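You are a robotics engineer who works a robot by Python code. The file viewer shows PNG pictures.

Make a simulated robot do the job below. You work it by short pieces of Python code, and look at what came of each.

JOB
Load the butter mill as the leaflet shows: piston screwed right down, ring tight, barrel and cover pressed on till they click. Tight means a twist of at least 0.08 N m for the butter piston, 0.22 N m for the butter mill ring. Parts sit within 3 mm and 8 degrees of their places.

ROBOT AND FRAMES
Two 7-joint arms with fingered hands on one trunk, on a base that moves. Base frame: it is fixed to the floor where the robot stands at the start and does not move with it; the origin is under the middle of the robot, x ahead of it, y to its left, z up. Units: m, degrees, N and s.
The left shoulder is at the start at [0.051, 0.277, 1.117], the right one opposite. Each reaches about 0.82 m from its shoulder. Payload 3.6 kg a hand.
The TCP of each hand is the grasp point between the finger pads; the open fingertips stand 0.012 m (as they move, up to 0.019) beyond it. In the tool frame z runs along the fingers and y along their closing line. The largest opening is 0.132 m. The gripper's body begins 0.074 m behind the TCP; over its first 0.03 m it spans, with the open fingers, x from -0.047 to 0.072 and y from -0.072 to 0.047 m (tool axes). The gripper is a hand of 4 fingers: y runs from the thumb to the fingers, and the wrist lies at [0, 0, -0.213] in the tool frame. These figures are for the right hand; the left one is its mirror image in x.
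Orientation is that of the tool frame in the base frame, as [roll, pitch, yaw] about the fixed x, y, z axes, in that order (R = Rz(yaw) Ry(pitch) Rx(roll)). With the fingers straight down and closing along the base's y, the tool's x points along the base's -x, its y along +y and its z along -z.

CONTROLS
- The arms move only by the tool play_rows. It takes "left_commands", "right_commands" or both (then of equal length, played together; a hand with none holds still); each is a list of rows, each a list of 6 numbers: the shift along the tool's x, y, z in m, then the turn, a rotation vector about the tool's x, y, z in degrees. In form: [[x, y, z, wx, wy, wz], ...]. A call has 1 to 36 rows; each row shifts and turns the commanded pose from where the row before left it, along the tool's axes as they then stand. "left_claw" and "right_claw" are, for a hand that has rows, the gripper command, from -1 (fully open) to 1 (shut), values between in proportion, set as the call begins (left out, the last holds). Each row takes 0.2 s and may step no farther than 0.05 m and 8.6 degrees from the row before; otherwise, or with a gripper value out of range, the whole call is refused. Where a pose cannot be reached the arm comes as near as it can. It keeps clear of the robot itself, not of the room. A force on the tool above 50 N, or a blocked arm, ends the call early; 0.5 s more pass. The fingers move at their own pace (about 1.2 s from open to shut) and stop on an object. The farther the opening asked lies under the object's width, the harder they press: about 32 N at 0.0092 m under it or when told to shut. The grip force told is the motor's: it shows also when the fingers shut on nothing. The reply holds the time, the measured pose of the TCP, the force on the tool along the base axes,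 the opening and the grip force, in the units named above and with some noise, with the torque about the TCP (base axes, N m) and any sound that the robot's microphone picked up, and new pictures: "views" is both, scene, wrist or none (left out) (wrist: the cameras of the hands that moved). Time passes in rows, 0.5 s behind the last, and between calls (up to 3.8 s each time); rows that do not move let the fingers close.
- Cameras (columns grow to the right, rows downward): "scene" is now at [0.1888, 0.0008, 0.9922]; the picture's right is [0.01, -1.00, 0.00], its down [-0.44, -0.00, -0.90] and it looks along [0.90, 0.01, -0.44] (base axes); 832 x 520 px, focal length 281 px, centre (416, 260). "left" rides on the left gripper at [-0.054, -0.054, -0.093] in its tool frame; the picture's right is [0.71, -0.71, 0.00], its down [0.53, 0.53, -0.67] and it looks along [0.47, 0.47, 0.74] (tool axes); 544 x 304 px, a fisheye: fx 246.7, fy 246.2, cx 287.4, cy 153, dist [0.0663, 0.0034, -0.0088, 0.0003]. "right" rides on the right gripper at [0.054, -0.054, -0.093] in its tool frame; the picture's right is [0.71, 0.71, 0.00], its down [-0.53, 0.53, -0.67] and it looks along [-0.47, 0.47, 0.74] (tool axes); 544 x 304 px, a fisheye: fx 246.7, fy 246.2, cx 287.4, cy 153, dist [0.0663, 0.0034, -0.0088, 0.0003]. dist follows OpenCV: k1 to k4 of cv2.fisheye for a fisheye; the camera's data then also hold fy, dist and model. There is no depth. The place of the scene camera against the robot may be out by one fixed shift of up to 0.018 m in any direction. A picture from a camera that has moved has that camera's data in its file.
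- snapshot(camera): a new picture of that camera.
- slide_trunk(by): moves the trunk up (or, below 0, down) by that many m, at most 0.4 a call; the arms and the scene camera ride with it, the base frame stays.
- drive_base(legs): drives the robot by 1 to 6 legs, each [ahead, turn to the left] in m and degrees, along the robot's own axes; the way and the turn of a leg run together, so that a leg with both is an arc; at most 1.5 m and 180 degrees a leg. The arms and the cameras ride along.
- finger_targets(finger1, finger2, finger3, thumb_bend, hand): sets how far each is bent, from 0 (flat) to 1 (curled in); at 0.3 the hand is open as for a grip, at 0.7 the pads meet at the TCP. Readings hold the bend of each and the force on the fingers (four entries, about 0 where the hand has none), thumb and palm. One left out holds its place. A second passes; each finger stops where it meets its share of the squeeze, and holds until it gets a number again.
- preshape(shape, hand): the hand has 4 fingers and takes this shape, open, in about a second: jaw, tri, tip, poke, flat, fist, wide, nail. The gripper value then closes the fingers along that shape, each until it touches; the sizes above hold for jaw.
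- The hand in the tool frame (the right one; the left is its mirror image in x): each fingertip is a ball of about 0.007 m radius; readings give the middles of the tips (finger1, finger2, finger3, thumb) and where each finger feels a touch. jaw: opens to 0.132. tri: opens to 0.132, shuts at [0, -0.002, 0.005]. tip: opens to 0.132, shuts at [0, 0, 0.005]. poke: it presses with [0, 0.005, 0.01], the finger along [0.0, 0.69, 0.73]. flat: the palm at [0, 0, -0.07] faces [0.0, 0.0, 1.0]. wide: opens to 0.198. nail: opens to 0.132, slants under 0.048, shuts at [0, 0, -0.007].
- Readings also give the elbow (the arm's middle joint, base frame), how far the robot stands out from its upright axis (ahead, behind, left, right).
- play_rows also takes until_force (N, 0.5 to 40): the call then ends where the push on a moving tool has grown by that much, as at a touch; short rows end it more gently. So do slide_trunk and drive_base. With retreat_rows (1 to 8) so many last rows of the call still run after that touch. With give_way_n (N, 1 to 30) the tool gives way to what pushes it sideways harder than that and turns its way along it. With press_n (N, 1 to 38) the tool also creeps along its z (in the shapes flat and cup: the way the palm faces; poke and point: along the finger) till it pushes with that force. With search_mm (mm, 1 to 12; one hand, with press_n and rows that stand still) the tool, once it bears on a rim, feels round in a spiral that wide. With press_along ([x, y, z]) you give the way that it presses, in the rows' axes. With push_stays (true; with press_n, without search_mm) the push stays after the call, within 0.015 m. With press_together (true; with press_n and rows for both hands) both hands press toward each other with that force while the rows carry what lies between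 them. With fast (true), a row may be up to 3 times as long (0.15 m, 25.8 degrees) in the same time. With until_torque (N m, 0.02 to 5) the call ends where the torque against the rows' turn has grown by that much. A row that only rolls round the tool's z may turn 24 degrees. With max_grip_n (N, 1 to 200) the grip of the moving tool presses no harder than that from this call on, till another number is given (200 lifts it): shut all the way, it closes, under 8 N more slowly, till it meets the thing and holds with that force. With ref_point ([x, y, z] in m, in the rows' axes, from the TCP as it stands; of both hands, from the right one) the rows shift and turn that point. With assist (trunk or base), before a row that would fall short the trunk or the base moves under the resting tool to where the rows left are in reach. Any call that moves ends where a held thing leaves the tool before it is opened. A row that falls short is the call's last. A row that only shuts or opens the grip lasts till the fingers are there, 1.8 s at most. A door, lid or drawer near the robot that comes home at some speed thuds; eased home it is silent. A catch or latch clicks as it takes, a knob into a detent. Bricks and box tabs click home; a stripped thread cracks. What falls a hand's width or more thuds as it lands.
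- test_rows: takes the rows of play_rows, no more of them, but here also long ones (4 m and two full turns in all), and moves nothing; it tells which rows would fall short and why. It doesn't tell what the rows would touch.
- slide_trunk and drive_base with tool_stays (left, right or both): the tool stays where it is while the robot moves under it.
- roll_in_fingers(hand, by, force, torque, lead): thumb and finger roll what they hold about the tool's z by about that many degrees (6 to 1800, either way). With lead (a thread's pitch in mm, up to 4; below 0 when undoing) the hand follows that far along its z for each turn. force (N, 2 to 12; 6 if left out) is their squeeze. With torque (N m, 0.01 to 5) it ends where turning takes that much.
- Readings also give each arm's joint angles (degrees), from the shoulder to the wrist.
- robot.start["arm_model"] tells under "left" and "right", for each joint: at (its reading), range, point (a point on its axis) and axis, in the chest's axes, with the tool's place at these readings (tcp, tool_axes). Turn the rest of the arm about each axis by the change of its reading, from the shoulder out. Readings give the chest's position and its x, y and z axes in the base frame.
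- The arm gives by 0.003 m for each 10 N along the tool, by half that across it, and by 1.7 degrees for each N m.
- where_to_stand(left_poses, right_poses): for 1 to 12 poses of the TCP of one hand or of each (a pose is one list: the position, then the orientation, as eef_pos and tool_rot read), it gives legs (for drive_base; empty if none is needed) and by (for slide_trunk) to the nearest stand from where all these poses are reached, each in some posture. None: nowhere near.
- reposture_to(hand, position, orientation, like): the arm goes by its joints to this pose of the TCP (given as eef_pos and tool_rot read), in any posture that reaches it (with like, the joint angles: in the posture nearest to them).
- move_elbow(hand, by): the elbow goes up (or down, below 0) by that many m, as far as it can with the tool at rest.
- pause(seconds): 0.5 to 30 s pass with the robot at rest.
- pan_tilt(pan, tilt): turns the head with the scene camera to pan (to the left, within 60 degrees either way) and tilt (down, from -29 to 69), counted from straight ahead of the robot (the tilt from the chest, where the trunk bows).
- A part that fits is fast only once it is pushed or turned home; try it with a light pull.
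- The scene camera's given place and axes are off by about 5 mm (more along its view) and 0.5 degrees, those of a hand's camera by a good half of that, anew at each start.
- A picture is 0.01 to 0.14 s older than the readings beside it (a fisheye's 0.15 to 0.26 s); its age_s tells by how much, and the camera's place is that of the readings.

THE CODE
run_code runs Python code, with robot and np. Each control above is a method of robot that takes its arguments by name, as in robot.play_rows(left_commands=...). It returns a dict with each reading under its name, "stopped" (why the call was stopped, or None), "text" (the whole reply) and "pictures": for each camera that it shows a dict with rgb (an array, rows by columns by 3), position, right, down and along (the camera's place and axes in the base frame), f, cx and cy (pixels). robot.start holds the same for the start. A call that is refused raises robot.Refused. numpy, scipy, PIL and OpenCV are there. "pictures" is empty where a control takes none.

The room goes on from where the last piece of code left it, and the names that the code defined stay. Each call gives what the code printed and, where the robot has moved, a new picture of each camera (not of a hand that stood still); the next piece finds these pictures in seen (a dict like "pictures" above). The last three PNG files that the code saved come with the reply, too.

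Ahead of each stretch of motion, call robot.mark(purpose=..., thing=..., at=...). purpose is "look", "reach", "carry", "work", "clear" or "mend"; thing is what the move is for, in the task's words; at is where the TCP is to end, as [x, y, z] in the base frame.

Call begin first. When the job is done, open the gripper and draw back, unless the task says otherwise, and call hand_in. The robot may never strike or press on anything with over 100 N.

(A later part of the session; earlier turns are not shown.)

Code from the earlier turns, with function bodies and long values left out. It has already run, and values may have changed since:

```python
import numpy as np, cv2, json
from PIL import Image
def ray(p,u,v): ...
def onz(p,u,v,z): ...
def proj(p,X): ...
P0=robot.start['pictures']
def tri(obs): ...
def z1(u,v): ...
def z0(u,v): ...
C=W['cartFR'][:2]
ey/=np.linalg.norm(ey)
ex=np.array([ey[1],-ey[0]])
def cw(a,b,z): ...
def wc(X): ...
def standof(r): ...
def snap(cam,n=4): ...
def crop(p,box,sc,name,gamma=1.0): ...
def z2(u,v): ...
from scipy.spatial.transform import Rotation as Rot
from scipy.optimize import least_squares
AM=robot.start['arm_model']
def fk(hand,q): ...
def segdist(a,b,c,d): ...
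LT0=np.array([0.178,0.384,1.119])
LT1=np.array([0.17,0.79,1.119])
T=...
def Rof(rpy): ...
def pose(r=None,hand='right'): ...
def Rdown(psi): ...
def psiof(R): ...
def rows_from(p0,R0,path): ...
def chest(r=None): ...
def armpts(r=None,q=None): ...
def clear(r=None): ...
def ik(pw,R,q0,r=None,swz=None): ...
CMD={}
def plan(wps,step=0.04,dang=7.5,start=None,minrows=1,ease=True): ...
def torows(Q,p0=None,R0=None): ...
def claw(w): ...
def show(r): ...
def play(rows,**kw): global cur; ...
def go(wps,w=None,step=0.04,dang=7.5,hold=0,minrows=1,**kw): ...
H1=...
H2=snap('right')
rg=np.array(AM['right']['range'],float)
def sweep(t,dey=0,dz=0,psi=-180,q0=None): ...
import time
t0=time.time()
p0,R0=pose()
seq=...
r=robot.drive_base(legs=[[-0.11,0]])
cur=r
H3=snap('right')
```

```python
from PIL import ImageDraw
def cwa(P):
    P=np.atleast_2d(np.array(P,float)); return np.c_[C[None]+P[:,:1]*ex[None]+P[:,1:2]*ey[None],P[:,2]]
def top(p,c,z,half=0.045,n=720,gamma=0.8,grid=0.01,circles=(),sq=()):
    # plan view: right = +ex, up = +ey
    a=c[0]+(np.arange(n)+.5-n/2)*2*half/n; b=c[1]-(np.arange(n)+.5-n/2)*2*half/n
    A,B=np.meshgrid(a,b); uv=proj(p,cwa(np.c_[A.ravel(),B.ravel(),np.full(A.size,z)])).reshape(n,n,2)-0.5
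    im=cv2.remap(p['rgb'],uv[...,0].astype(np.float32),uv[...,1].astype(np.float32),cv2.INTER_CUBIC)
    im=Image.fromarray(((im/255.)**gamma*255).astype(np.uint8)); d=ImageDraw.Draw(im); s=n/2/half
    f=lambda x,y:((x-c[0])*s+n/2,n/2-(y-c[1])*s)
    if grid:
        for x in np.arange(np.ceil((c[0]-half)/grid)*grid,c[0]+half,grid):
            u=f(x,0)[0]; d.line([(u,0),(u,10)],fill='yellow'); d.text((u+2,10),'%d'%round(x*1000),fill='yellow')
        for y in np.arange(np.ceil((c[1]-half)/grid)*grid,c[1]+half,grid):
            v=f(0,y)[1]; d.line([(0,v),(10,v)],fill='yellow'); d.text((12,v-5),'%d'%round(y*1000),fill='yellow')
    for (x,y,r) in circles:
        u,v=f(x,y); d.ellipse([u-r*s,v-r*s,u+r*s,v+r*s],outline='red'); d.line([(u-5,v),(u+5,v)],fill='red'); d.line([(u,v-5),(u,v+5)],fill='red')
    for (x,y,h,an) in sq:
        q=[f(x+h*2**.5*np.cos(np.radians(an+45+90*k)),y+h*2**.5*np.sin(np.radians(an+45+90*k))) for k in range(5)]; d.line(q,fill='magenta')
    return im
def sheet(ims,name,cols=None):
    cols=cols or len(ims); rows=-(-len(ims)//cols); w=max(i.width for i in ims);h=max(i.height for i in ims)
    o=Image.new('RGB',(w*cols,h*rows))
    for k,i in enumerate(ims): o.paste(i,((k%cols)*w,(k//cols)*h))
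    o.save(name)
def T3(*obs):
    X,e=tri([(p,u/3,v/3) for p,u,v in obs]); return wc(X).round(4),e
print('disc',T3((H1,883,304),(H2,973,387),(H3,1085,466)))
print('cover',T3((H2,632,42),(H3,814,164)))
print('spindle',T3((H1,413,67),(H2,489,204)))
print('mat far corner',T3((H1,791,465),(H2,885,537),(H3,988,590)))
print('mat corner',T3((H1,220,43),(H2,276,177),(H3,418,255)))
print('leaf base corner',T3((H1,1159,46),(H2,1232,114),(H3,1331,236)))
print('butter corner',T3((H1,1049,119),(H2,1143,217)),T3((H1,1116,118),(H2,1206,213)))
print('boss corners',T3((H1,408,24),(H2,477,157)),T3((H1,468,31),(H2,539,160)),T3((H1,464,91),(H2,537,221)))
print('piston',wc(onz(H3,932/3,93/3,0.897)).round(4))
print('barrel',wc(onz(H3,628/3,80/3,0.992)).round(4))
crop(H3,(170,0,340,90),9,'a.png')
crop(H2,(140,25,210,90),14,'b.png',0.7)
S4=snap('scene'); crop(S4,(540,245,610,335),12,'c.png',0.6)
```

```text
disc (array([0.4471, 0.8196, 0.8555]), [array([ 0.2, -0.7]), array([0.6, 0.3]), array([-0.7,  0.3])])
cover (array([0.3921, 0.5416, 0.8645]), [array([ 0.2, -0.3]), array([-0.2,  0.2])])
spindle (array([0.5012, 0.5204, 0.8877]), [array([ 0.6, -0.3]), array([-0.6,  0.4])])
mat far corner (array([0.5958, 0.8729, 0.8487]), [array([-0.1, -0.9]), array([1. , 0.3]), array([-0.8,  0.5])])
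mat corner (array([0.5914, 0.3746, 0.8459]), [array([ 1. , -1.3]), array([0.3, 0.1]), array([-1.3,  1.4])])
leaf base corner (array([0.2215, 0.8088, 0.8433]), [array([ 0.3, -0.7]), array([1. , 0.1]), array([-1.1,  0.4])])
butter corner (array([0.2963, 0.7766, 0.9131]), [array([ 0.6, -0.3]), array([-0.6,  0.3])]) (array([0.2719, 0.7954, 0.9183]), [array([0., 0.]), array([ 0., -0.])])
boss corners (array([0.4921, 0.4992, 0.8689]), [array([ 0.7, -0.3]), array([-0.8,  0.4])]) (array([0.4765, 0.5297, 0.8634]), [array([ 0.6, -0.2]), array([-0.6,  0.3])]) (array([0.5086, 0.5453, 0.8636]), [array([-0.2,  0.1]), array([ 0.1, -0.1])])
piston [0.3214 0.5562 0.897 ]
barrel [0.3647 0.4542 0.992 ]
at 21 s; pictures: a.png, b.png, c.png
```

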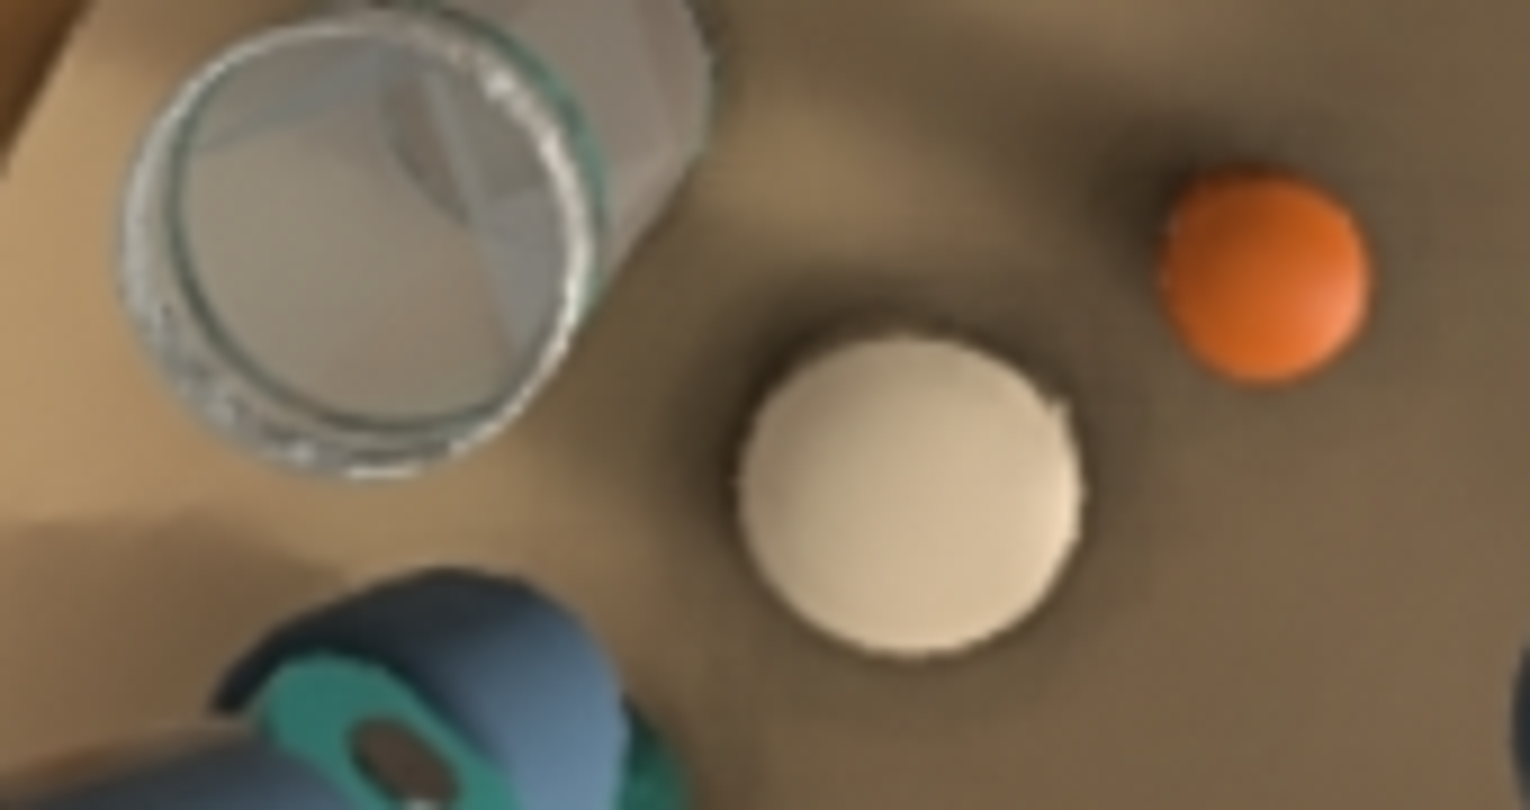

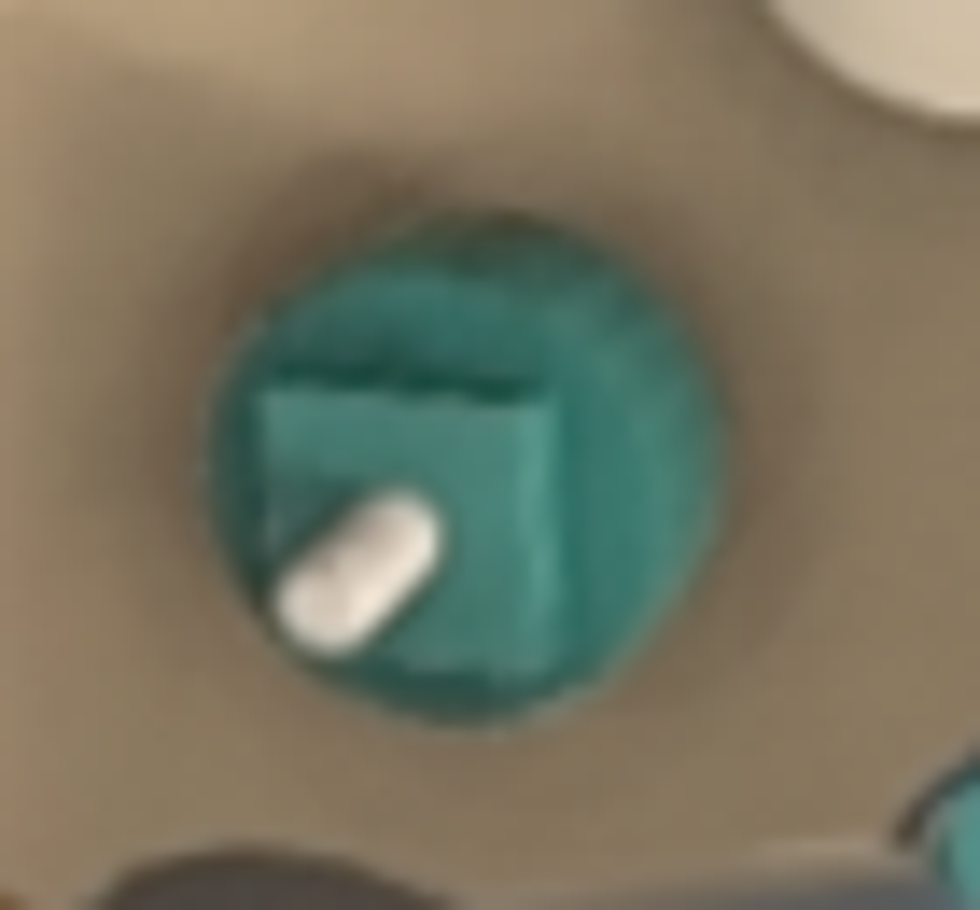

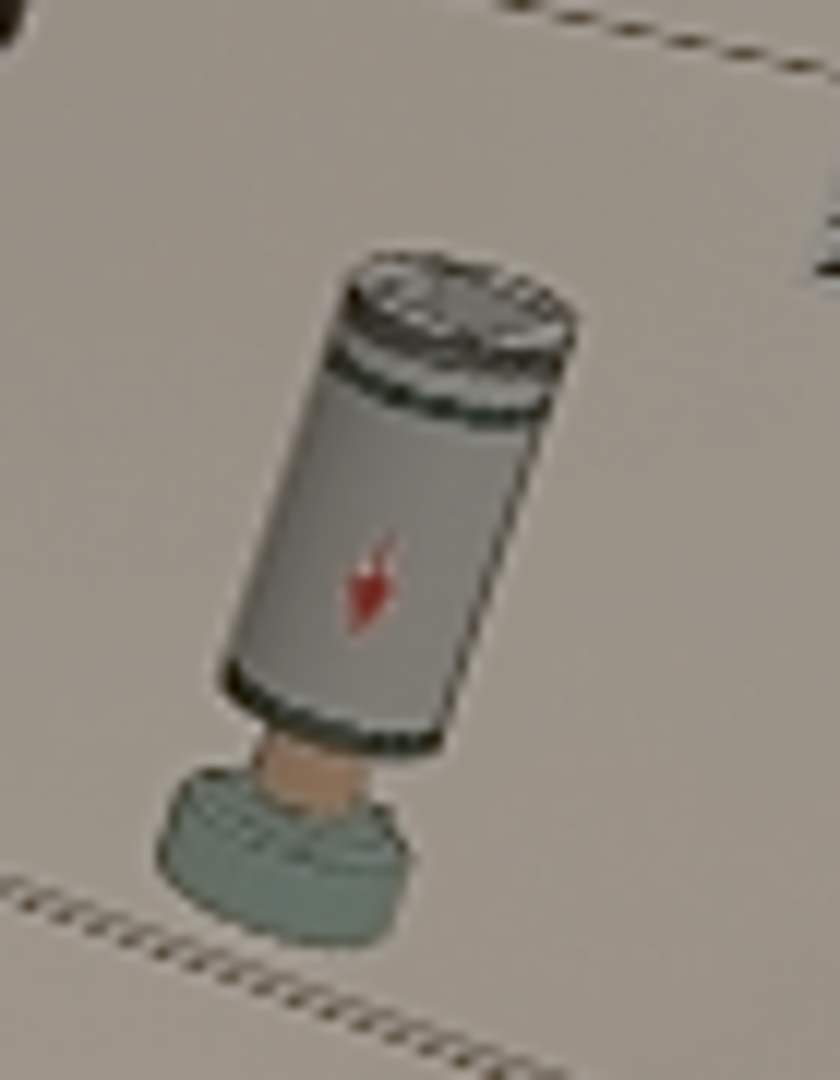

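```python
p0,R0=pose(); CMD['p']=np.r_[wc(p0)-[0,0,0.002],psiof(R0)-360]
def test(Q):
    t=robot.test_rows(right_commands=torows(Q)); ok='every row is in reach' in t['text']
    if not ok: print(t['text'])
    return ok
def go(wps,w=None,step=0.04,dang=7.5,hold=0,minrows=1,**kw):
    Q=plan(wps,step,dang,minrows=minrows)
    if not test(Q): raise RuntimeError('not in reach')
    rows=torows(Q)+[[0.]*6]*hold
    if w is not None: kw['right_claw']=claw(w)
    r=play(rows,**kw); CMD['p']=np.array(Q[-1])
    if r['stopped'] or any('out of reach' in k for k in r): sync()
    return r
def sync():
    p,R=pose(); a=psiof(R); a+=360*round((CMD['p'][3]-a)/360); CMD['p']=np.r_[wc(p),a]
robot.mark(purpose="reach",thing="butter piston",at=cw(0.323,0.557,0.965))
r=go([(0.326,0.555,1.075,-115)])
H4=snap('right'); crop(H4,(0,0,544,304),3,'a.png')
if r['stopped'] is None and clear(r)>0.12:
    r=go([(0.323,0.557,1.01,-42),(0.323,0.557,0.965,-30)])
    H5=snap('right'); crop(H5,(0,0,544,304),3,'b.png')
```

```text
stop: None | tcp [0.3259 0.5576 1.0768] psi -114.8 tilt [ 0.  -0.2] | F [-0.1  0.1  0.1] T [-0.02  0.01  0.01] | w 0.0693 0.1
   q [61.2, 135.2, -100.5, 128.6, 98.4, -51.6, -64.4] elbow [0.3   0.327 1.47 ] clear 0.15 chest z 1.3197
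    right joints allow a turn about the tool's z of : [240.0, -100.0]
stop: None | tcp [0.3202 0.5584 0.9661] psi -29.9 tilt [-0.4 -0.2] | F [ 0.7 -0.1 -0.3] T [-0.02  0.01  0.02] | w 0.0693 0.0
   q [54.5, 117.0, -112.7, 121.9, 82.8, -32.1, -134.7] elbow [0.338 0.406 1.427] clear 0.147 chest z 1.3193
    right joints allow a turn about the tool's z of : [300.0, -30.0]
at 27 s; pictures: scene, right, a.png, b.png
```

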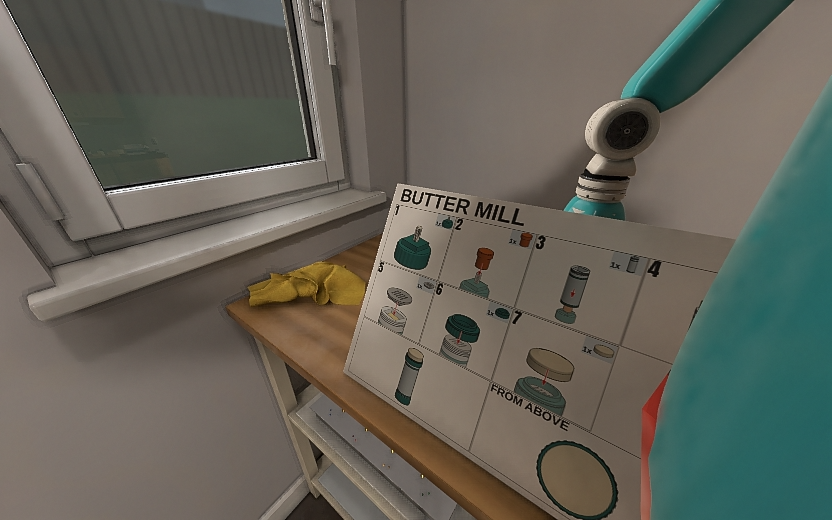

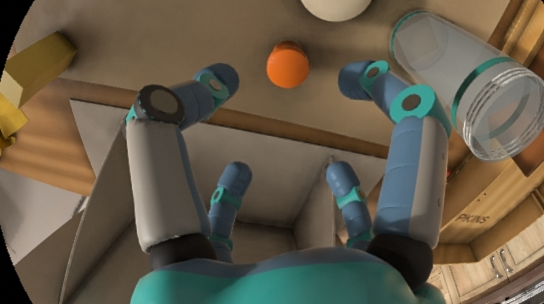

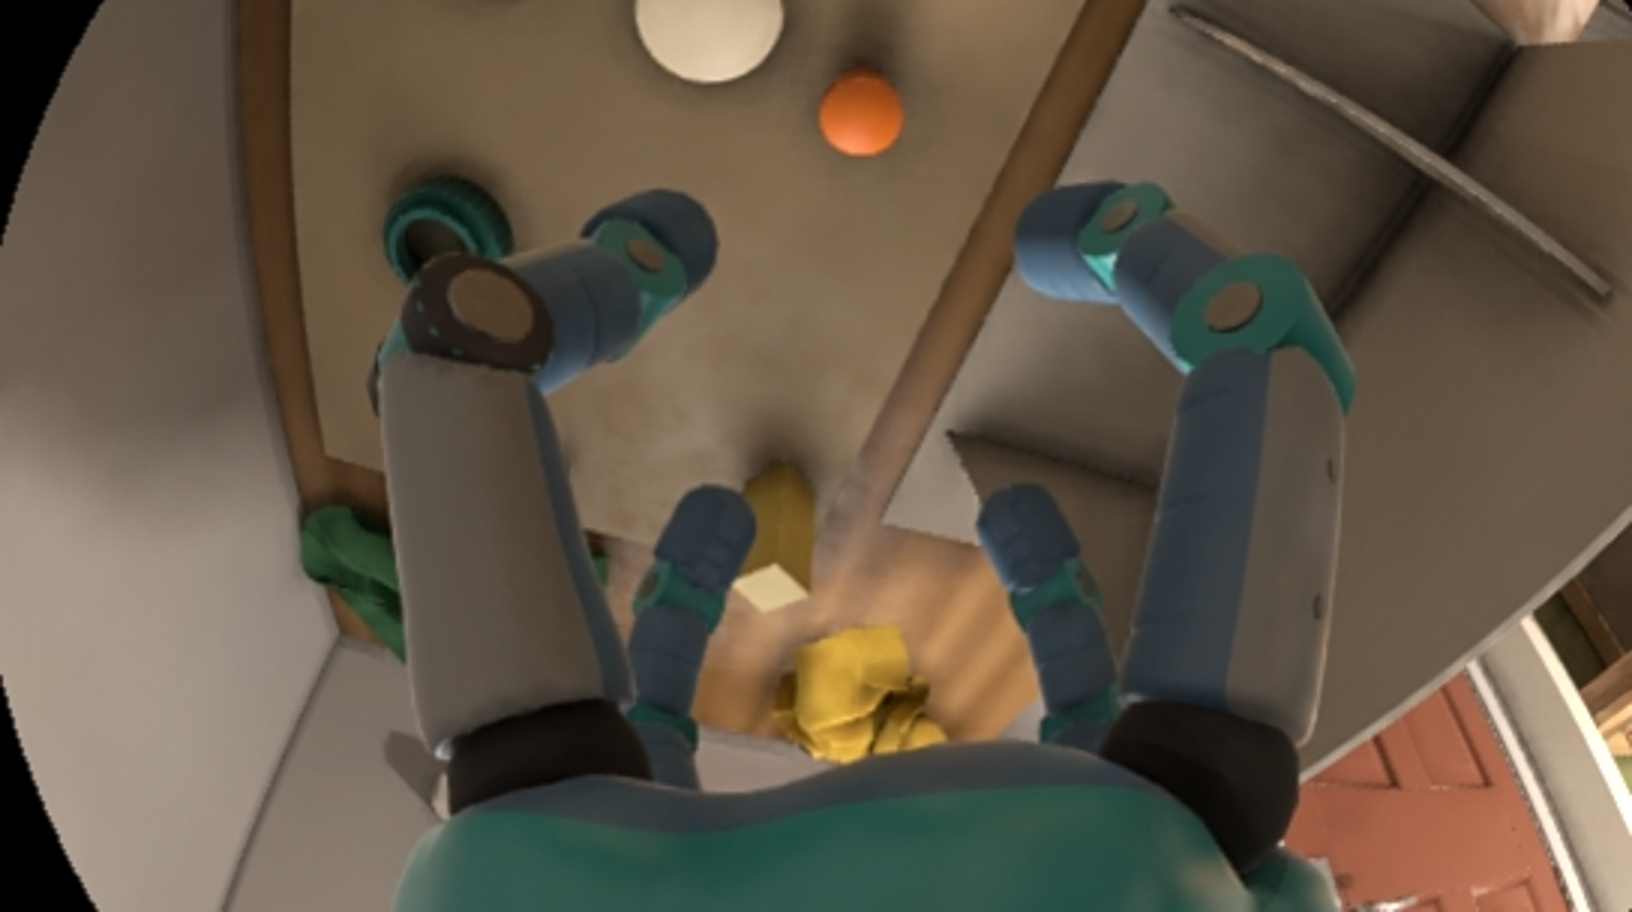

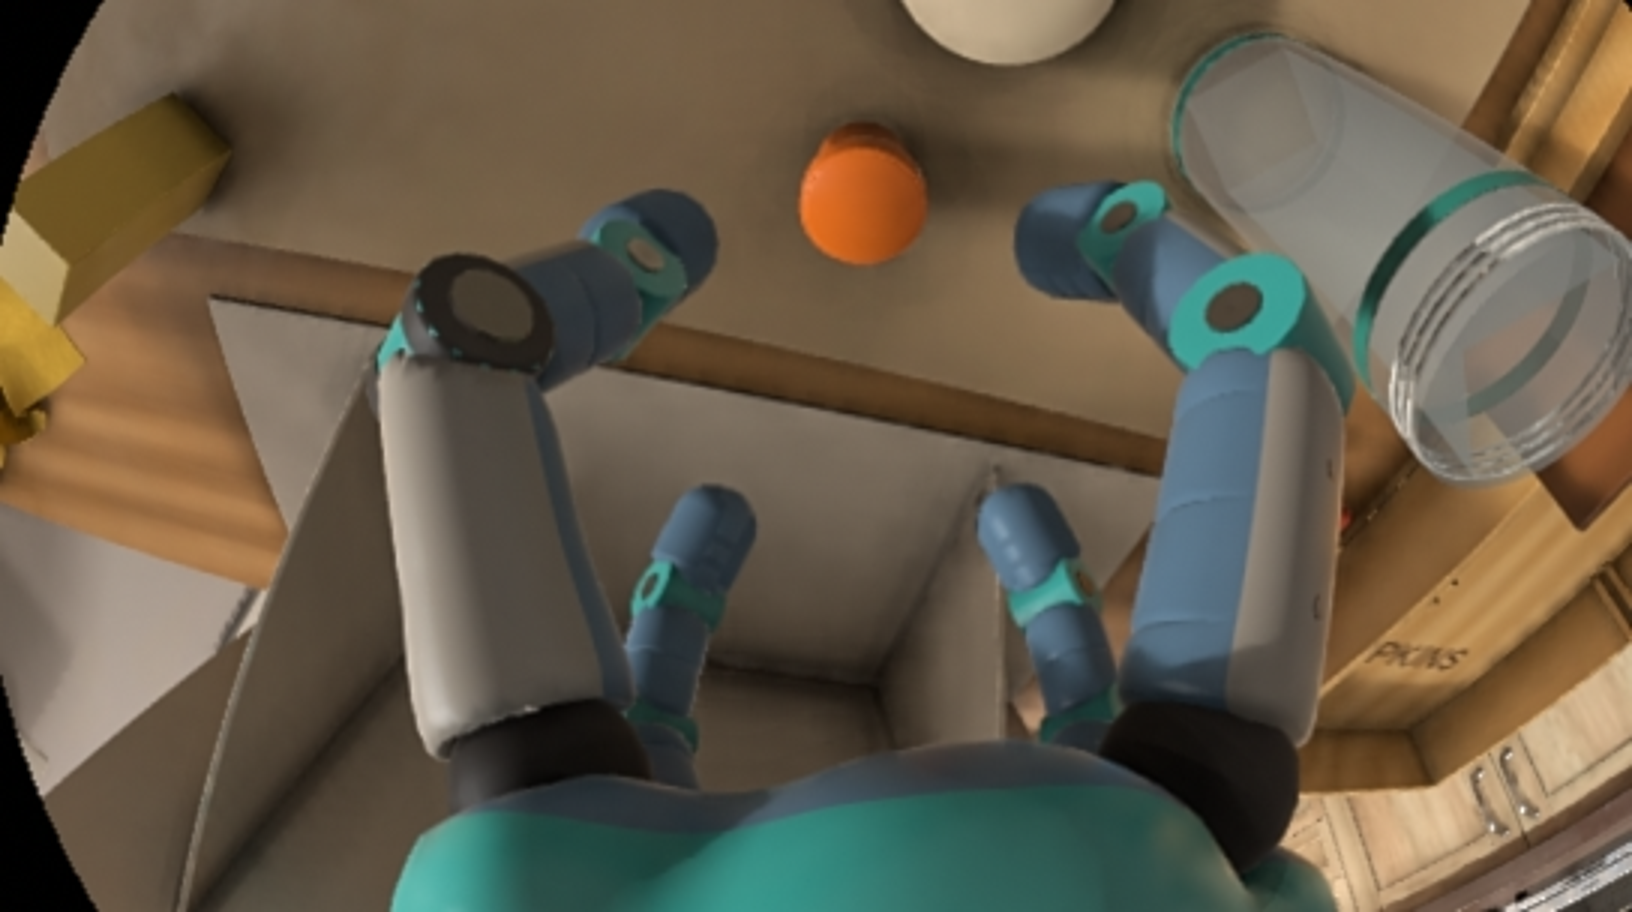

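```python
from scipy.ndimage import map_coordinates, gaussian_filter
# nominal mount from the start readings
p=P0['right']; Rc=np.stack([p['right'],p['down'],p['along']],1); Rt=Rof(robot.start['right_tool_rot'])
print(Rt.T@Rc, Rt.T@(p['position']-np.array(robot.start['right_eef_pos'])))
s2=2**-.5; al=np.array([-.054,.054,0]); 
tilt=np.arccos((Rt.T@Rc)[2,2]); print(np.degrees(tilt))
for H in (H3,H5): pass
MR=Rt.T@Rc; U,_,V=np.linalg.svd(MR); MR=U@V; Mt=Rt.T@(p['position']-np.array(robot.start['right_eef_pos']))
def toolof(p):
    Rc=np.stack([p['right'],p['down'],p['along']],1); R=Rc@MR.T
    return np.array(p['position'])-R@Mt,R
for H in (H1,H2,H3,H4,H5):
    t,R=toolof(H); print(wc(t).round(4),round(psiof(R),2),np.degrees([R[:2,2]@ex,R[:2,2]@ey]).round(2))
sheet([Image.fromarray(H['rgb']).crop(b).resize((750,750),Image.BICUBIC) for H,b in ((H4,(235,145,285,195)),(H5,(0,20,100,120)))],'a.png')
sheet([Image.fromarray(H['rgb']).crop(b).resize((750,750),Image.BICUBIC) for H,b in ((H1,(330,15,390,75)),(H2,(355,40,415,100)))],'b.png')
crop(H5,(380,0,544,170),7,'c.png')
```

```text
[[ 0.70719927 -0.52523384 -0.4733985 ]
 [ 0.707       0.5264      0.4723    ]
 [ 0.0010343  -0.66861772  0.7435749 ]] [ 0.05486101 -0.0549     -0.09220439]
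41.96316105098491
[0.3466 0.7001 1.1728] -179.87 [-0.14 -0.13]
[0.3356 0.6389 1.1417] 173.79 [-0.1  -0.15]
[0.337  0.5286 1.1413] 173.96 [-0.24  0.  ]
[0.3233 0.5576 1.0776] -114.77 [-0.06 -0.24]
[0.3192 0.5576 0.967 ] -29.93 [-0.29 -0.41]
at 27 s; pictures: a.png, b.png, c.png
```

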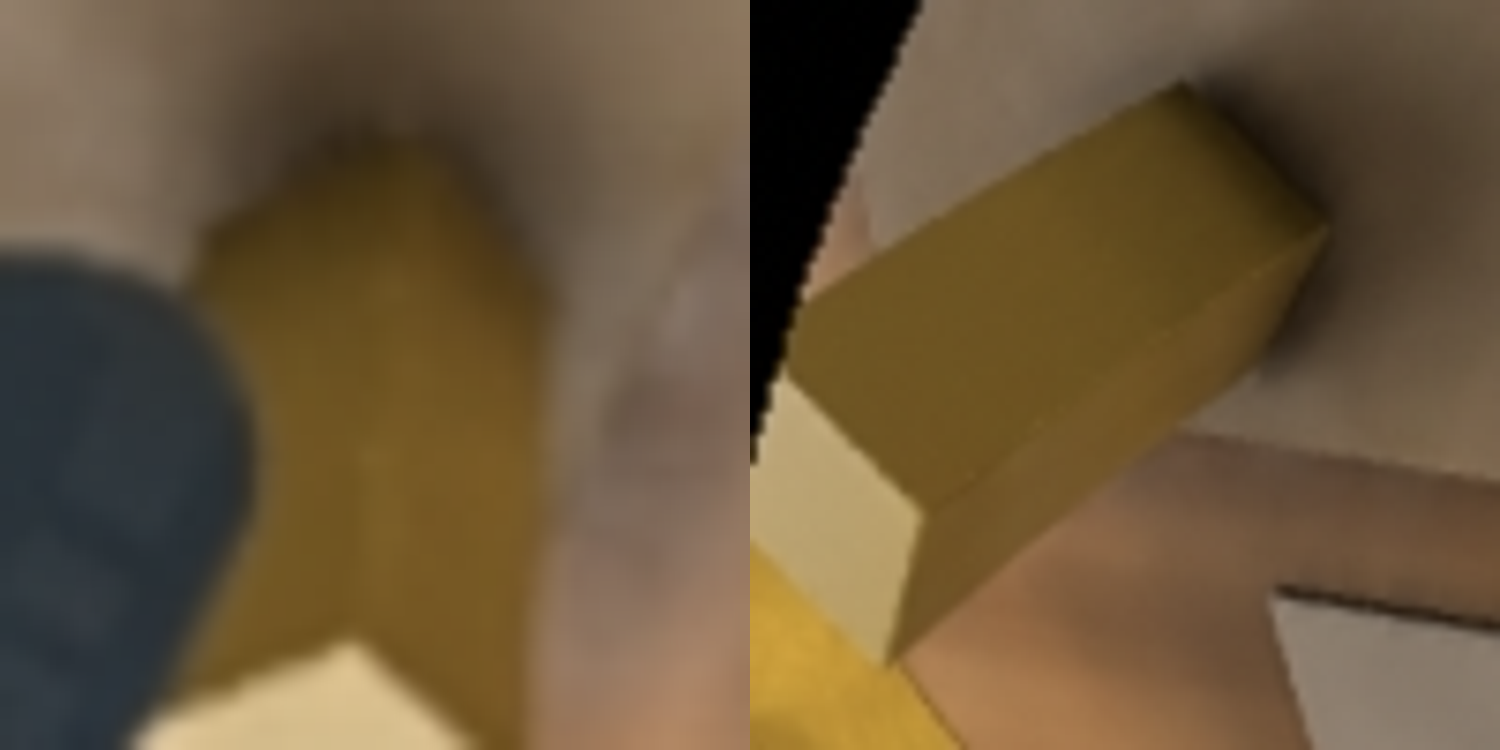

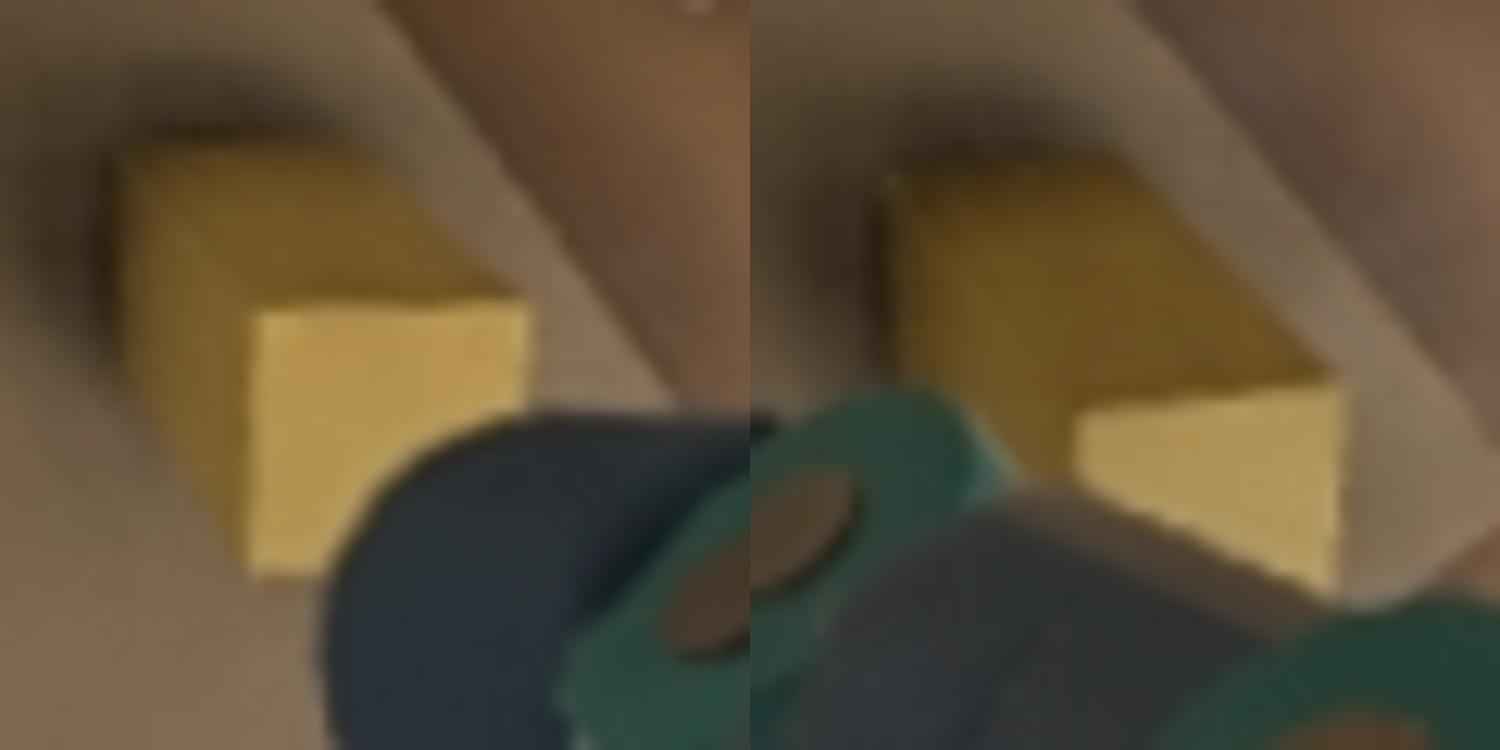

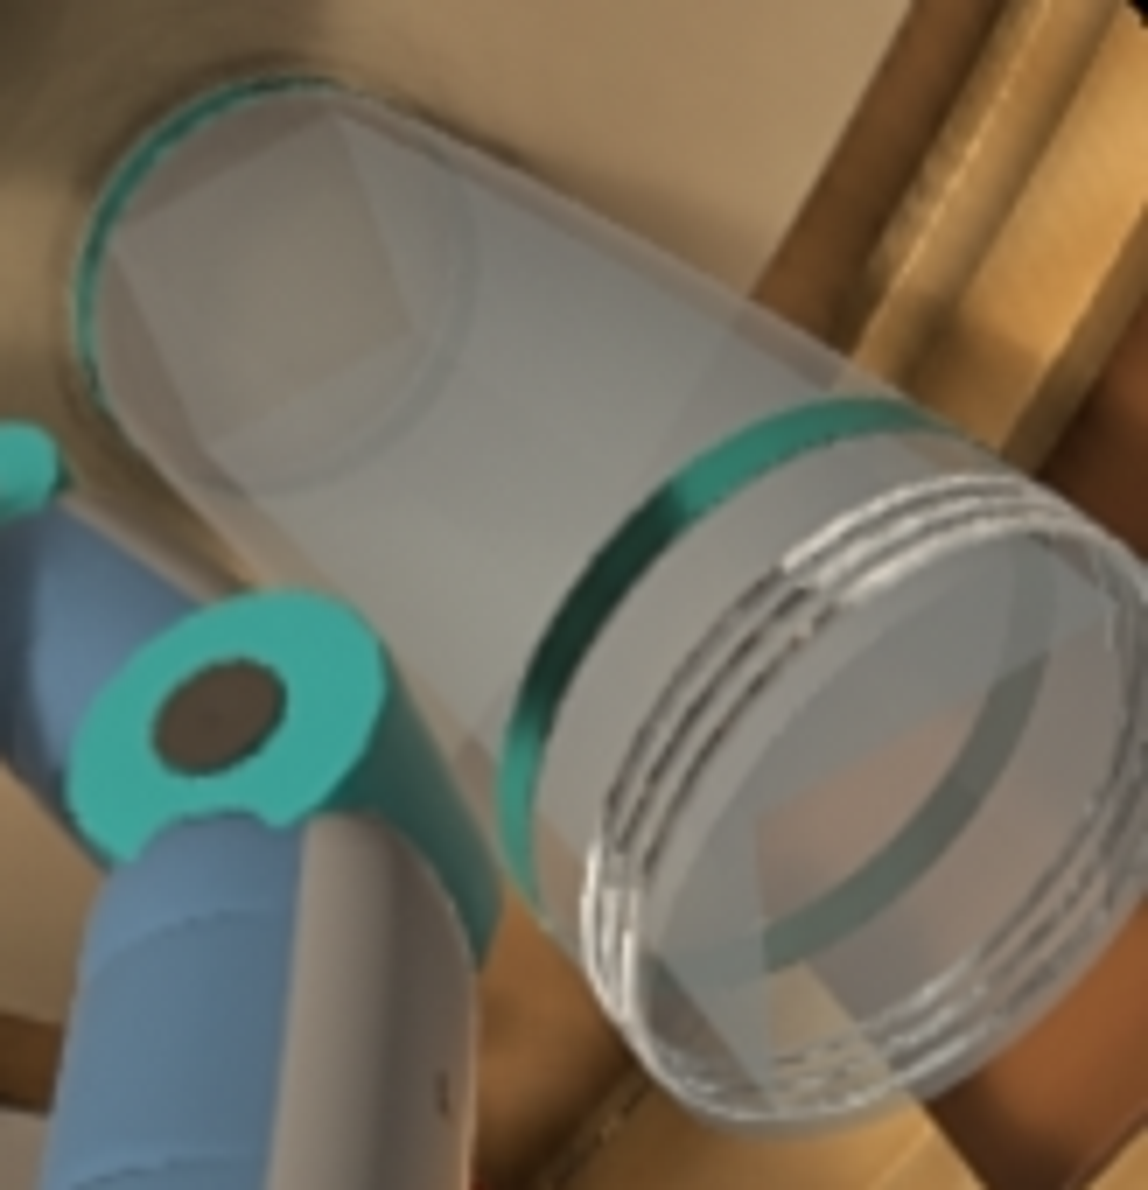

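```python
c42,s42=np.cos(np.radians(42)),np.sin(np.radians(42))
MR=np.array([[s2,-s2*c42,-s2*s42],[s2,s2*c42,s2*s42],[0,-s42,c42]]); Mt=np.array([.054,-.054,-.093])
CAL=np.zeros(6)
def fix(p,cal=None):
    cal=CAL if cal is None else cal
    Rc=np.stack([p['right'],p['down'],p['along']],1); U,_,V=np.linalg.svd(Rc); Rc=U@V
    q=dict(p); q['position']=np.array(p['position'])+Rc@cal[:3]; R2_=Rc@Rot.from_rotvec(cal[3:6]).as_matrix()
    q['right'],q['down'],q['along']=R2_.T; return q
def rays(p,uv):
    K=np.array([[p['f'],0,p['cx']],[0,p.get('fy',p['f']),p['cy']],[0,0,1]])
    xy=cv2.fisheye.undistortPoints(np.array(uv,float)[None],K,np.array(p['dist'],float))[0]
    d=np.array(p['along'])[None]+xy[:,:1]*np.array(p['right'])[None]+xy[:,1:]*np.array(p['down'])[None]
    return d
def planepts(p,uv,z):
    d=rays(p,uv); o=np.array(p['position']); X=o[None]+d*((z-o[2])/d[:,2])[:,None]
    return np.c_[(X[:,:2]-C)@ex,(X[:,:2]-C)@ey], np.linalg.norm(X-o,axis=1)
def maskedge(p,seed,fn,thr=None,rad=40):
    # sub-pixel outline of the blob round seed; fn maps rgb to a score
    s=fn(p['rgb'].astype(float)); out=[]
    for a in np.radians(np.arange(0,360,6)):
        r=np.arange(2,rad,0.1); u=seed[0]+r*np.cos(a); v=seed[1]+r*np.sin(a)
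        ok=(u>1)&(v>1)&(u<543)&(v<303); r,u,v=r[ok],u[ok],v[ok]
        if len(r)<10: continue
        pr=map_coordinates(s,[v-.5,u-.5],order=1); k=np.where(pr<thr)[0]
        if len(k)==0 or k[0]+25>len(pr): continue
        k=k[0]; lo=max(k-20,0); g=-np.gradient(gaussian_filter(pr,5))[lo:k+20]; k=lo+np.argmax(g)
        out.append((u[k],v[k],np.degrees(a)))
    return np.array(out)
org=lambda a:a[...,0]-a[...,2]-0.5*a[...,1]
lum=lambda a:a.mean(-1)
def sel(E,a0,a1): return E[((E[:,2]-a0)%360)<=(a1-a0)][:,:2]
CE={'piston':[(H3,sel(maskedge(H3,(310.7,31),org,55),-20,170)),(H4,sel(maskedge(H4,(287,38.7),org,55),-10,190)),(H5,sel(maskedge(H5,(287.8,68.3),org,55),-10,190))],
    'cover':[(H2,sel(maskedge(H2,(210.7,14),lum,130),10,230)),(H3,sel(maskedge(H3,(271.3,54.7),lum,130),0,190)),(H4,sel(maskedge(H4,(236.7,6),lum,140),10,180)),(H5,sel(maskedge(H5,(335,2),lum,120),20,160))],
    'disc':[(H1,sel(maskedge(H1,(294.3,101.3),lambda a:gaussian_filter(a[...,2],0)+60*((np.hypot(*(np.mgrid[0:304,0:544][::-1]-np.array([294,101])[:,None,None])))<11),105),0,360))]}
del CE['disc']
for k in CE: print(k,[len(e) for _,e in CE[k]])
PT={'leafbase':[(H1,1159,46),(H2,1232,114),(H3,1331,236),(H4,882,523),(H5,209,297)],
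 'matfar':[(H1,791,465),(H2,885,537),(H3,988,590),(H4,326,456)],
 'mat2':[(H1,220,43),(H2,276,177),(H3,418,255)],
 'disc':[(H1,883,304),(H2,973,387),(H3,1085,466)],
 'bA':[(H1,3*(330+256/12.5),3*(15+310/12.5)),(H2,3*(355+328/12.5),3*(40+413/12.5)),(H4,3*(235+355/15),3*(145+640/15)),(H5,3*(173/7.5),3*(20+515/7.5))],
 'bB':[(H1,3*(330+530/12.5),3*(15+303/12.5)),(H2,3*(355+595/12.5),3*(40+382/12.5)),(H4,809,596),(H5,3*(138/7.5),3*(20+668/7.5))],
 'spindle':[(H1,413,67),(H2,3*(140+325/14),3*(25+605/14))],
 'strut':[(H3,1272,133),(H4,948,432)]}
def BA(PT,CE,C0,verbose=True):
    names=list(PT); x0=list(CAL)
    for n in names: x0+=list(tri([(p,u/3,v/3) for p,u,v in PT[n]])[0])
    for n in CE: x0+=list(C0[n])
    pics={}
    for n in PT:
        for o in PT[n]: pics[id(o[0])]=o[0]
    for n in CE:
        for o in CE[n]: pics[id(o[0])]=o[0]
    ids=list(pics); n0=len(x0); x0+=[0]*(6*len(ids))
    def f(x,det=False):
        F={i:fix(pics[i],x[:6]+x[n0+6*k:n0+6*k+6]) for k,i in enumerate(ids)}
        e=list(x[:3]/0.003)+list(x[3:6]/np.radians(0.35)); k=6; D={}
        e+=list((x[n0:].reshape(-1,6)/np.array([3e-4]*3+[np.radians(.04)]*3)).ravel())
        for n in names:
            X=x[k:k+3];k+=3; d=[proj(F[id(p)],X)[0]-[u/3,v/3] for p,u,v in PT[n]]; e+=list(np.ravel(d)/0.5); D[n]=(wc(X).round(4),np.round(d,1).tolist())
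        for n in CE:
            a,b,z,r=x[k:k+4];k+=4; rs=[]
            for p,E in CE[n]:
                xy,dist=planepts(F[id(p)],E,z); d=(np.hypot(xy[:,0]-a,xy[:,1]-b)-r)/dist*247; e+=list(d/0.7); rs.append((round(d.mean(),2),round(d.std(),2)))
            D[n]=(np.round([a,b,z,r],4),np.array(rs).tolist())
        return D if det else np.array(e)
    s=least_squares(f,x0,loss='soft_l1',f_scale=2,x_scale=0.001)
    D=f(s.x,True); cov=np.linalg.inv(s.jac.T@s.jac)
    if verbose:
        print('cal mm',(s.x[:3]*1e3).round(2),'deg',np.degrees(s.x[3:6]).round(2),'sd',(np.sqrt(np.diag(cov))[:3]*1e3).round(2),np.degrees(np.sqrt(np.diag(cov))[3:6]).round(2))
        for n in D: print(n,*D[n])
    return s.x[:6],D
C0={'piston':(.322,.557,.885,.016),'cover':(.392,.541,.865,.027)}
cal,D=BA(PT,CE,C0)
```

```text
piston [32, 33, 33]
cover [37, 32, 29, 23]
cal mm [-0.88 -1.36 -1.15] deg [-0.03 -0.32  0.57] sd [0.78 2.16 2.35] [0.15 0.2  0.19]
leafbase [0.2223 0.8119 0.8376] [[0.1, 0.4], [0.7, 0.4], [-1.4, -0.8], [-1.1, -0.3], [0.2, 0.8]]
matfar [0.5935 0.8652 0.8537] [[-0.3, -0.7], [1.3, 0.2], [-0.1, 0.1], [-0.5, -0.1]]
mat2 [0.5842 0.3723 0.8502] [[0.4, -1.0], [0.4, 0.1], [-0.9, 0.8]]
disc [0.4477 0.8153 0.8583] [[-0.3, -0.2], [0.6, 0.3], [-0.3, -0.1]]
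bA [0.2964 0.7701 0.9271] [[-0.2, -0.2], [0.4, 0.9], [-0.5, 0.2], [0.7, 0.2]]
bB [0.2722 0.7911 0.9259] [[-0.1, -0.0], [0.3, 0.7], [-0.3, -0.2], [0.4, 0.2]]
spindle [0.4957 0.5182 0.8926] [[0.3, -0.1], [-0.3, 0.1]]
strut [0.2126 0.7248 0.8416] [[-0.2, -0.6], [-0.4, 0.5]]
piston [0.3239 0.5597 0.8816 0.016 ] [[-0.01, 0.29], [-0.0, 0.3], [0.01, 0.17]]
cover [0.3916 0.5422 0.872  0.0261] [[-0.58, 1.22], [-0.17, 1.23], [0.29, 0.63], [0.13, 0.28]]
at 27 s; pictures: none, as the robot has not moved
```

```python
CAL=cal.copy()
def meas(n=6,pr=False):
    L=[toolof(robot.snapshot(camera='right')['pictures']['right']) for _ in range(n)]
    P=np.array([wc(t) for t,R in L]); R=Rot.from_matrix([R for t,R in L]).mean().as_matrix()
    if pr: print('sd mm',(P.std(0)*1e3).round(2))
    return P.mean(0),R
def tiltof(R): return np.degrees([R[:2,2]@ex,R[:2,2]@ey])
m,R=meas(8,True); print(m.round(4),psiof(R),tiltof(R),CMD['p'])
tgt=np.array([0.3239,0.5597,0.8825])
off=CMD['p'][:3]-m
robot.mark(purpose="reach",thing="butter piston",at=cw(*tgt))
r=go([tuple(tgt+off+[0,0,0.03])+(-30,),tuple(tgt+off)+(-30,)],w=0.052,step=0.02,hold=1)
m,R=meas(8,True); print(m.round(4),psiof(R),tiltof(R),CMD['p'])
H6=snap('right'); crop(H6,(140,0,440,220),5,'a.png')
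print(r['right_fingertips'])
```

```text
sd mm [0. 0. 0.]
[0.3205 0.5581 0.9662] -29.92152825244358 [-0.26496041 -0.34735123] [  0.323   0.557   0.965 -30.   ]
stop: None | tcp [0.3258 0.5607 0.8816] psi -30.0 tilt [-0.4 -0.2] | F [ 0.4 -0.2  0. ] T [-0.03  0.01 -0.01] | w 0.0507 0.1
   q [51.2, 100.8, -121.1, 110.4, 71.8, -19.4, -120.8] elbow [0.345 0.472 1.373] clear 0.154 chest z 1.3196
    right joints allow a turn about the tool's z of : [290.0, -60.0]
sd mm [0. 0. 0.]
[0.3254 0.5599 0.881 ] -29.959308075948343 [-0.11429496 -0.19942271] [  0.32642897   0.55861098   0.88133824 -30.        ]
[[0.032, 0.0003, 0.0054], [-0.0004, 0.0321, 0.0049], [-0.0319, -0.0004, 0.0052], [0.0, -0.0314, 0.0059]]
at 28 s; pictures: scene, right, a.png
```

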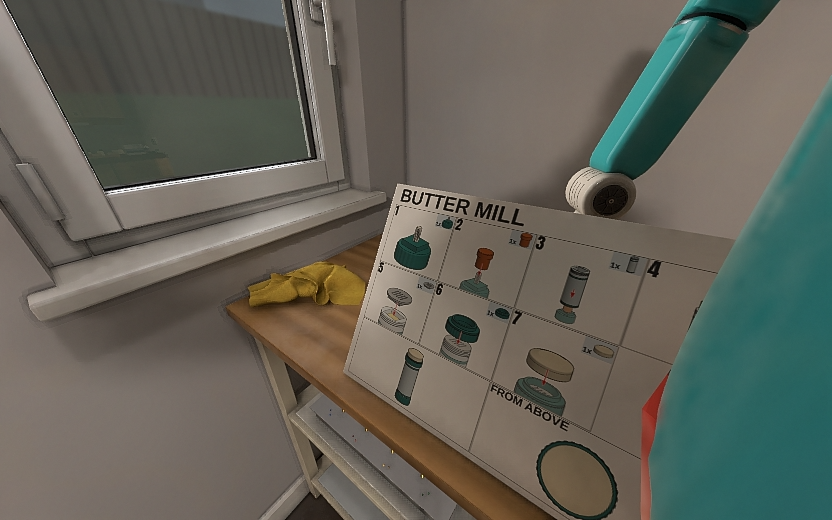

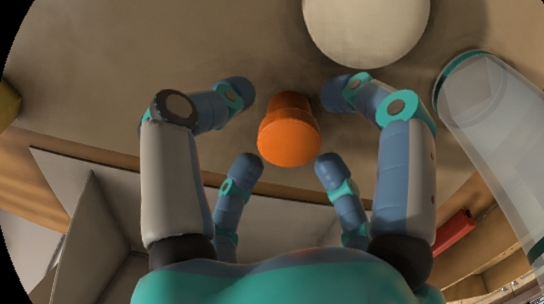

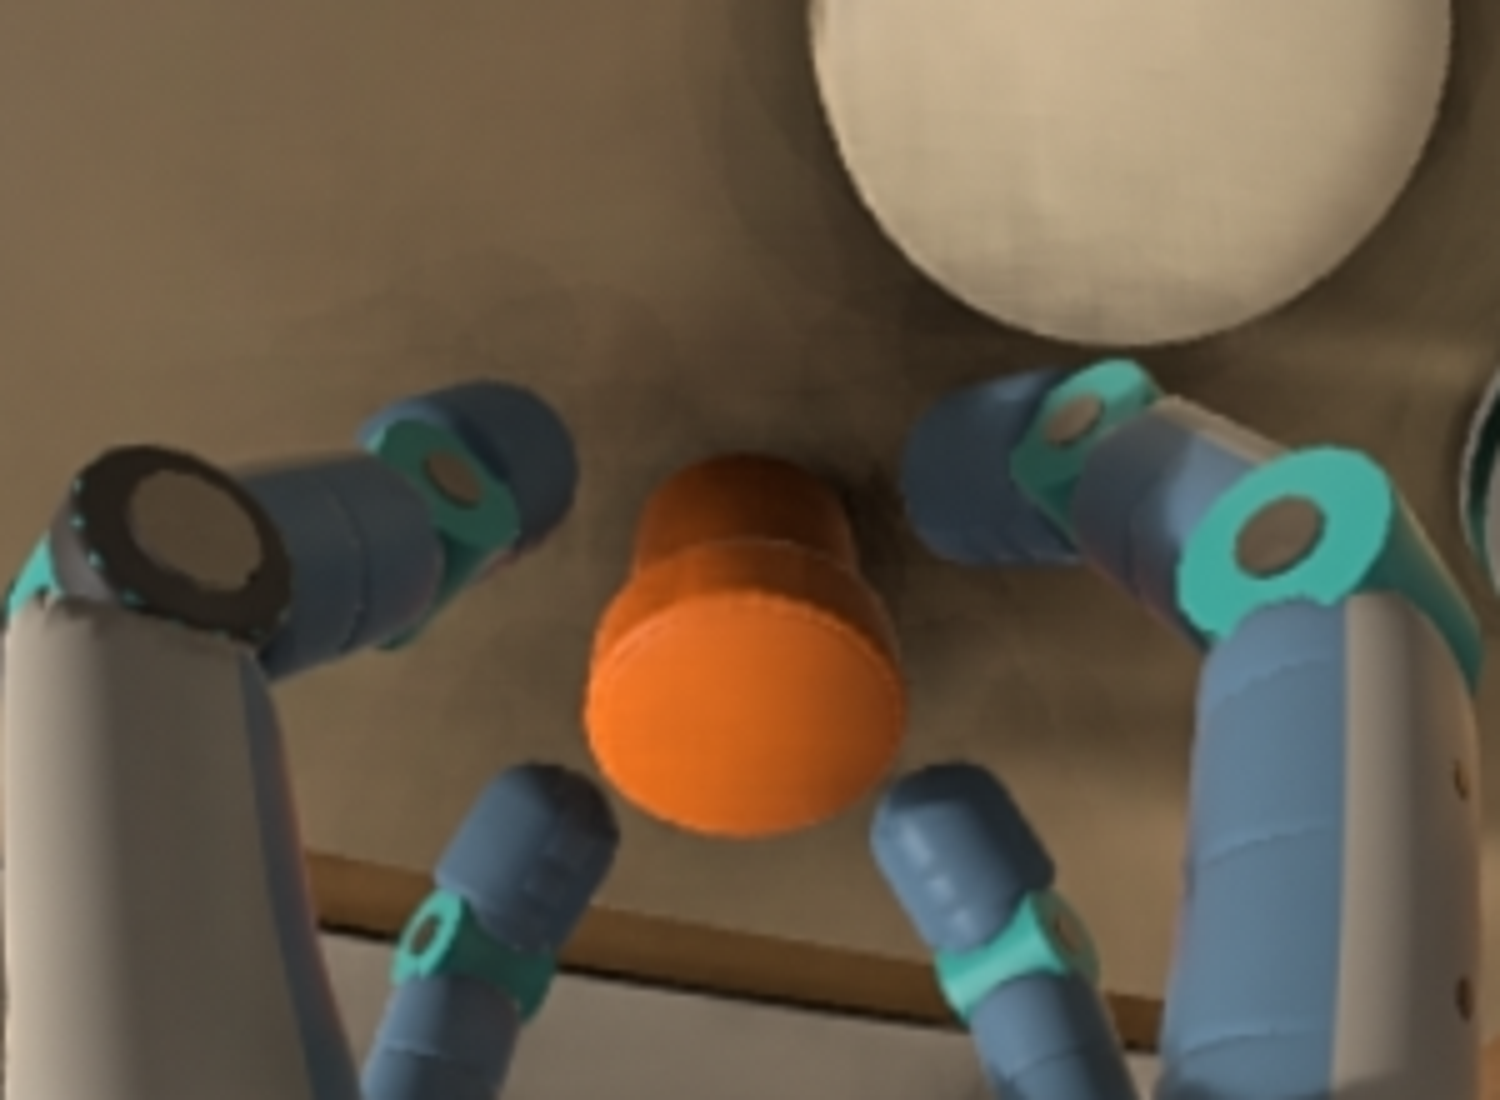

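```python
def robustcirc(p,E,c0):
    xy,d=planepts(fix(p),E,c0[2]); 
    s=least_squares(lambda x:(np.hypot(xy[:,0]-x[0],xy[:,1]-x[1])-x[2])/d*247,[c0[0],c0[1],c0[3]],loss='cauchy',f_scale=.3)
    return E[np.abs(s.fun)<0.6]
CE['piston'].append((H6,sel(maskedge(H6,(289.2,142.5),org,45,45),0,180)))
CE['cover'].append((H6,sel(maskedge(H6,(366,12),lum,115,75),20,175)))
CE['cover']=[(p,robustcirc(p,E,(.392,.542,.87,.026))) for p,E in CE['cover']]
print([len(E) for p,E in CE['cover']])
PT['leafbase'].append((H6,3*28,3*146))
CAL=np.zeros(6); cal,D=BA(PT,CE,C0); CAL=cal.copy()
def overlay(p,box,sc,name=None,circ=(),pts=(),balls=(),lines=(),gamma=0.8):
    f=fix(p); im=Image.fromarray(((p['rgb']/255.)**gamma*255).astype(np.uint8)).crop(box); im=im.resize((int(im.width*sc),int(im.height*sc)),Image.BICUBIC); d=ImageDraw.Draw(im)
    g=lambda X:[tuple(q) for q in (proj(f,X)-np.array(box[:2]))*sc]
    t=np.linspace(0,2*np.pi,49)
    for a,b,z,r in circ:
        for u,v in g(cwa(np.c_[a+r*np.cos(t),b+r*np.sin(t),np.full(49,z)])): d.ellipse([u-1.5,v-1.5,u+1.5,v+1.5],fill='cyan')
    for X in pts:
        u,v=g(cwa([X]))[0]; d.line([(u-6,v),(u+6,v)],fill='red');d.line([(u,v-6),(u,v+6)],fill='red')
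    for L in lines: d.line(g(cwa(L)),fill='magenta')
    for X,r in balls:
        w=X-f['position'];w/=np.linalg.norm(w);a=np.cross(w,[0,0,1.]);a/=np.linalg.norm(a);b=np.cross(w,a)
        d.line(g(X+r*(np.cos(t)[:,None]*a+np.sin(t)[:,None]*b)),fill='yellow')
    if name: im.save(name)
    return im
def tipballs(p,r):
    t,R=toolof(p); return [(t+R@np.array(x),.007) for x in r['right_fingertips']]
a,b,z,rr=D['piston'][0]
overlay(H6,(190,50,390,200),7.5,'a.png',circ=[(a,b,z,rr),(a,b,z-.009,rr),(a,b,z-.032,.0135)],balls=tipballs(H6,cur))
```

```text
[25, 28, 29, 23, 14]
cal mm [-0.9  -1.35 -1.37] deg [-0.09 -0.2   0.62] sd [0.64 2.15 2.35] [0.13 0.18 0.18]
leafbase [0.2215 0.8147 0.8353] [[0.1, 0.6], [0.5, 0.0], [-1.3, -0.5], [-1.6, -0.1], [-0.4, 0.3], [0.7, 0.3]]
matfar [0.5966 0.8698 0.8495] [[-0.2, -0.5], [1.0, -0.2], [-0.0, 0.1], [-0.8, 0.0]]
mat2 [0.5886 0.3711 0.8438] [[0.6, -0.5], [0.1, -0.1], [-0.7, 0.9]]
disc [0.4486 0.8186 0.8554] [[-0.2, -0.0], [0.3, 0.0], [-0.1, 0.0]]
bA [0.2958 0.772  0.9259] [[-0.1, -0.2], [0.2, 0.3], [-0.7, 0.5], [0.5, 0.1]]
bB [0.2715 0.793  0.9247] [[-0.0, -0.0], [0.2, 0.1], [-0.5, -0.0], [0.2, 0.1]]
spindle [0.4922 0.5215 0.8978] [[0.4, -0.2], [-0.4, 0.2]]
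strut [0.2119 0.7246 0.8418] [[-0.2, -0.7], [-0.4, 0.6]]
piston [0.3234 0.5595 0.8801 0.0162] [[0.11, 0.26], [0.0, 0.3], [0.08, 0.17], [-0.1, 0.26]]
cover [0.393  0.5408 0.8619 0.0292] [[-0.13, 0.15], [-0.09, 0.16], [0.13, 0.16], [-0.01, 0.21], [0.02, 0.22]]
at 28 s; pictures: a.png
```

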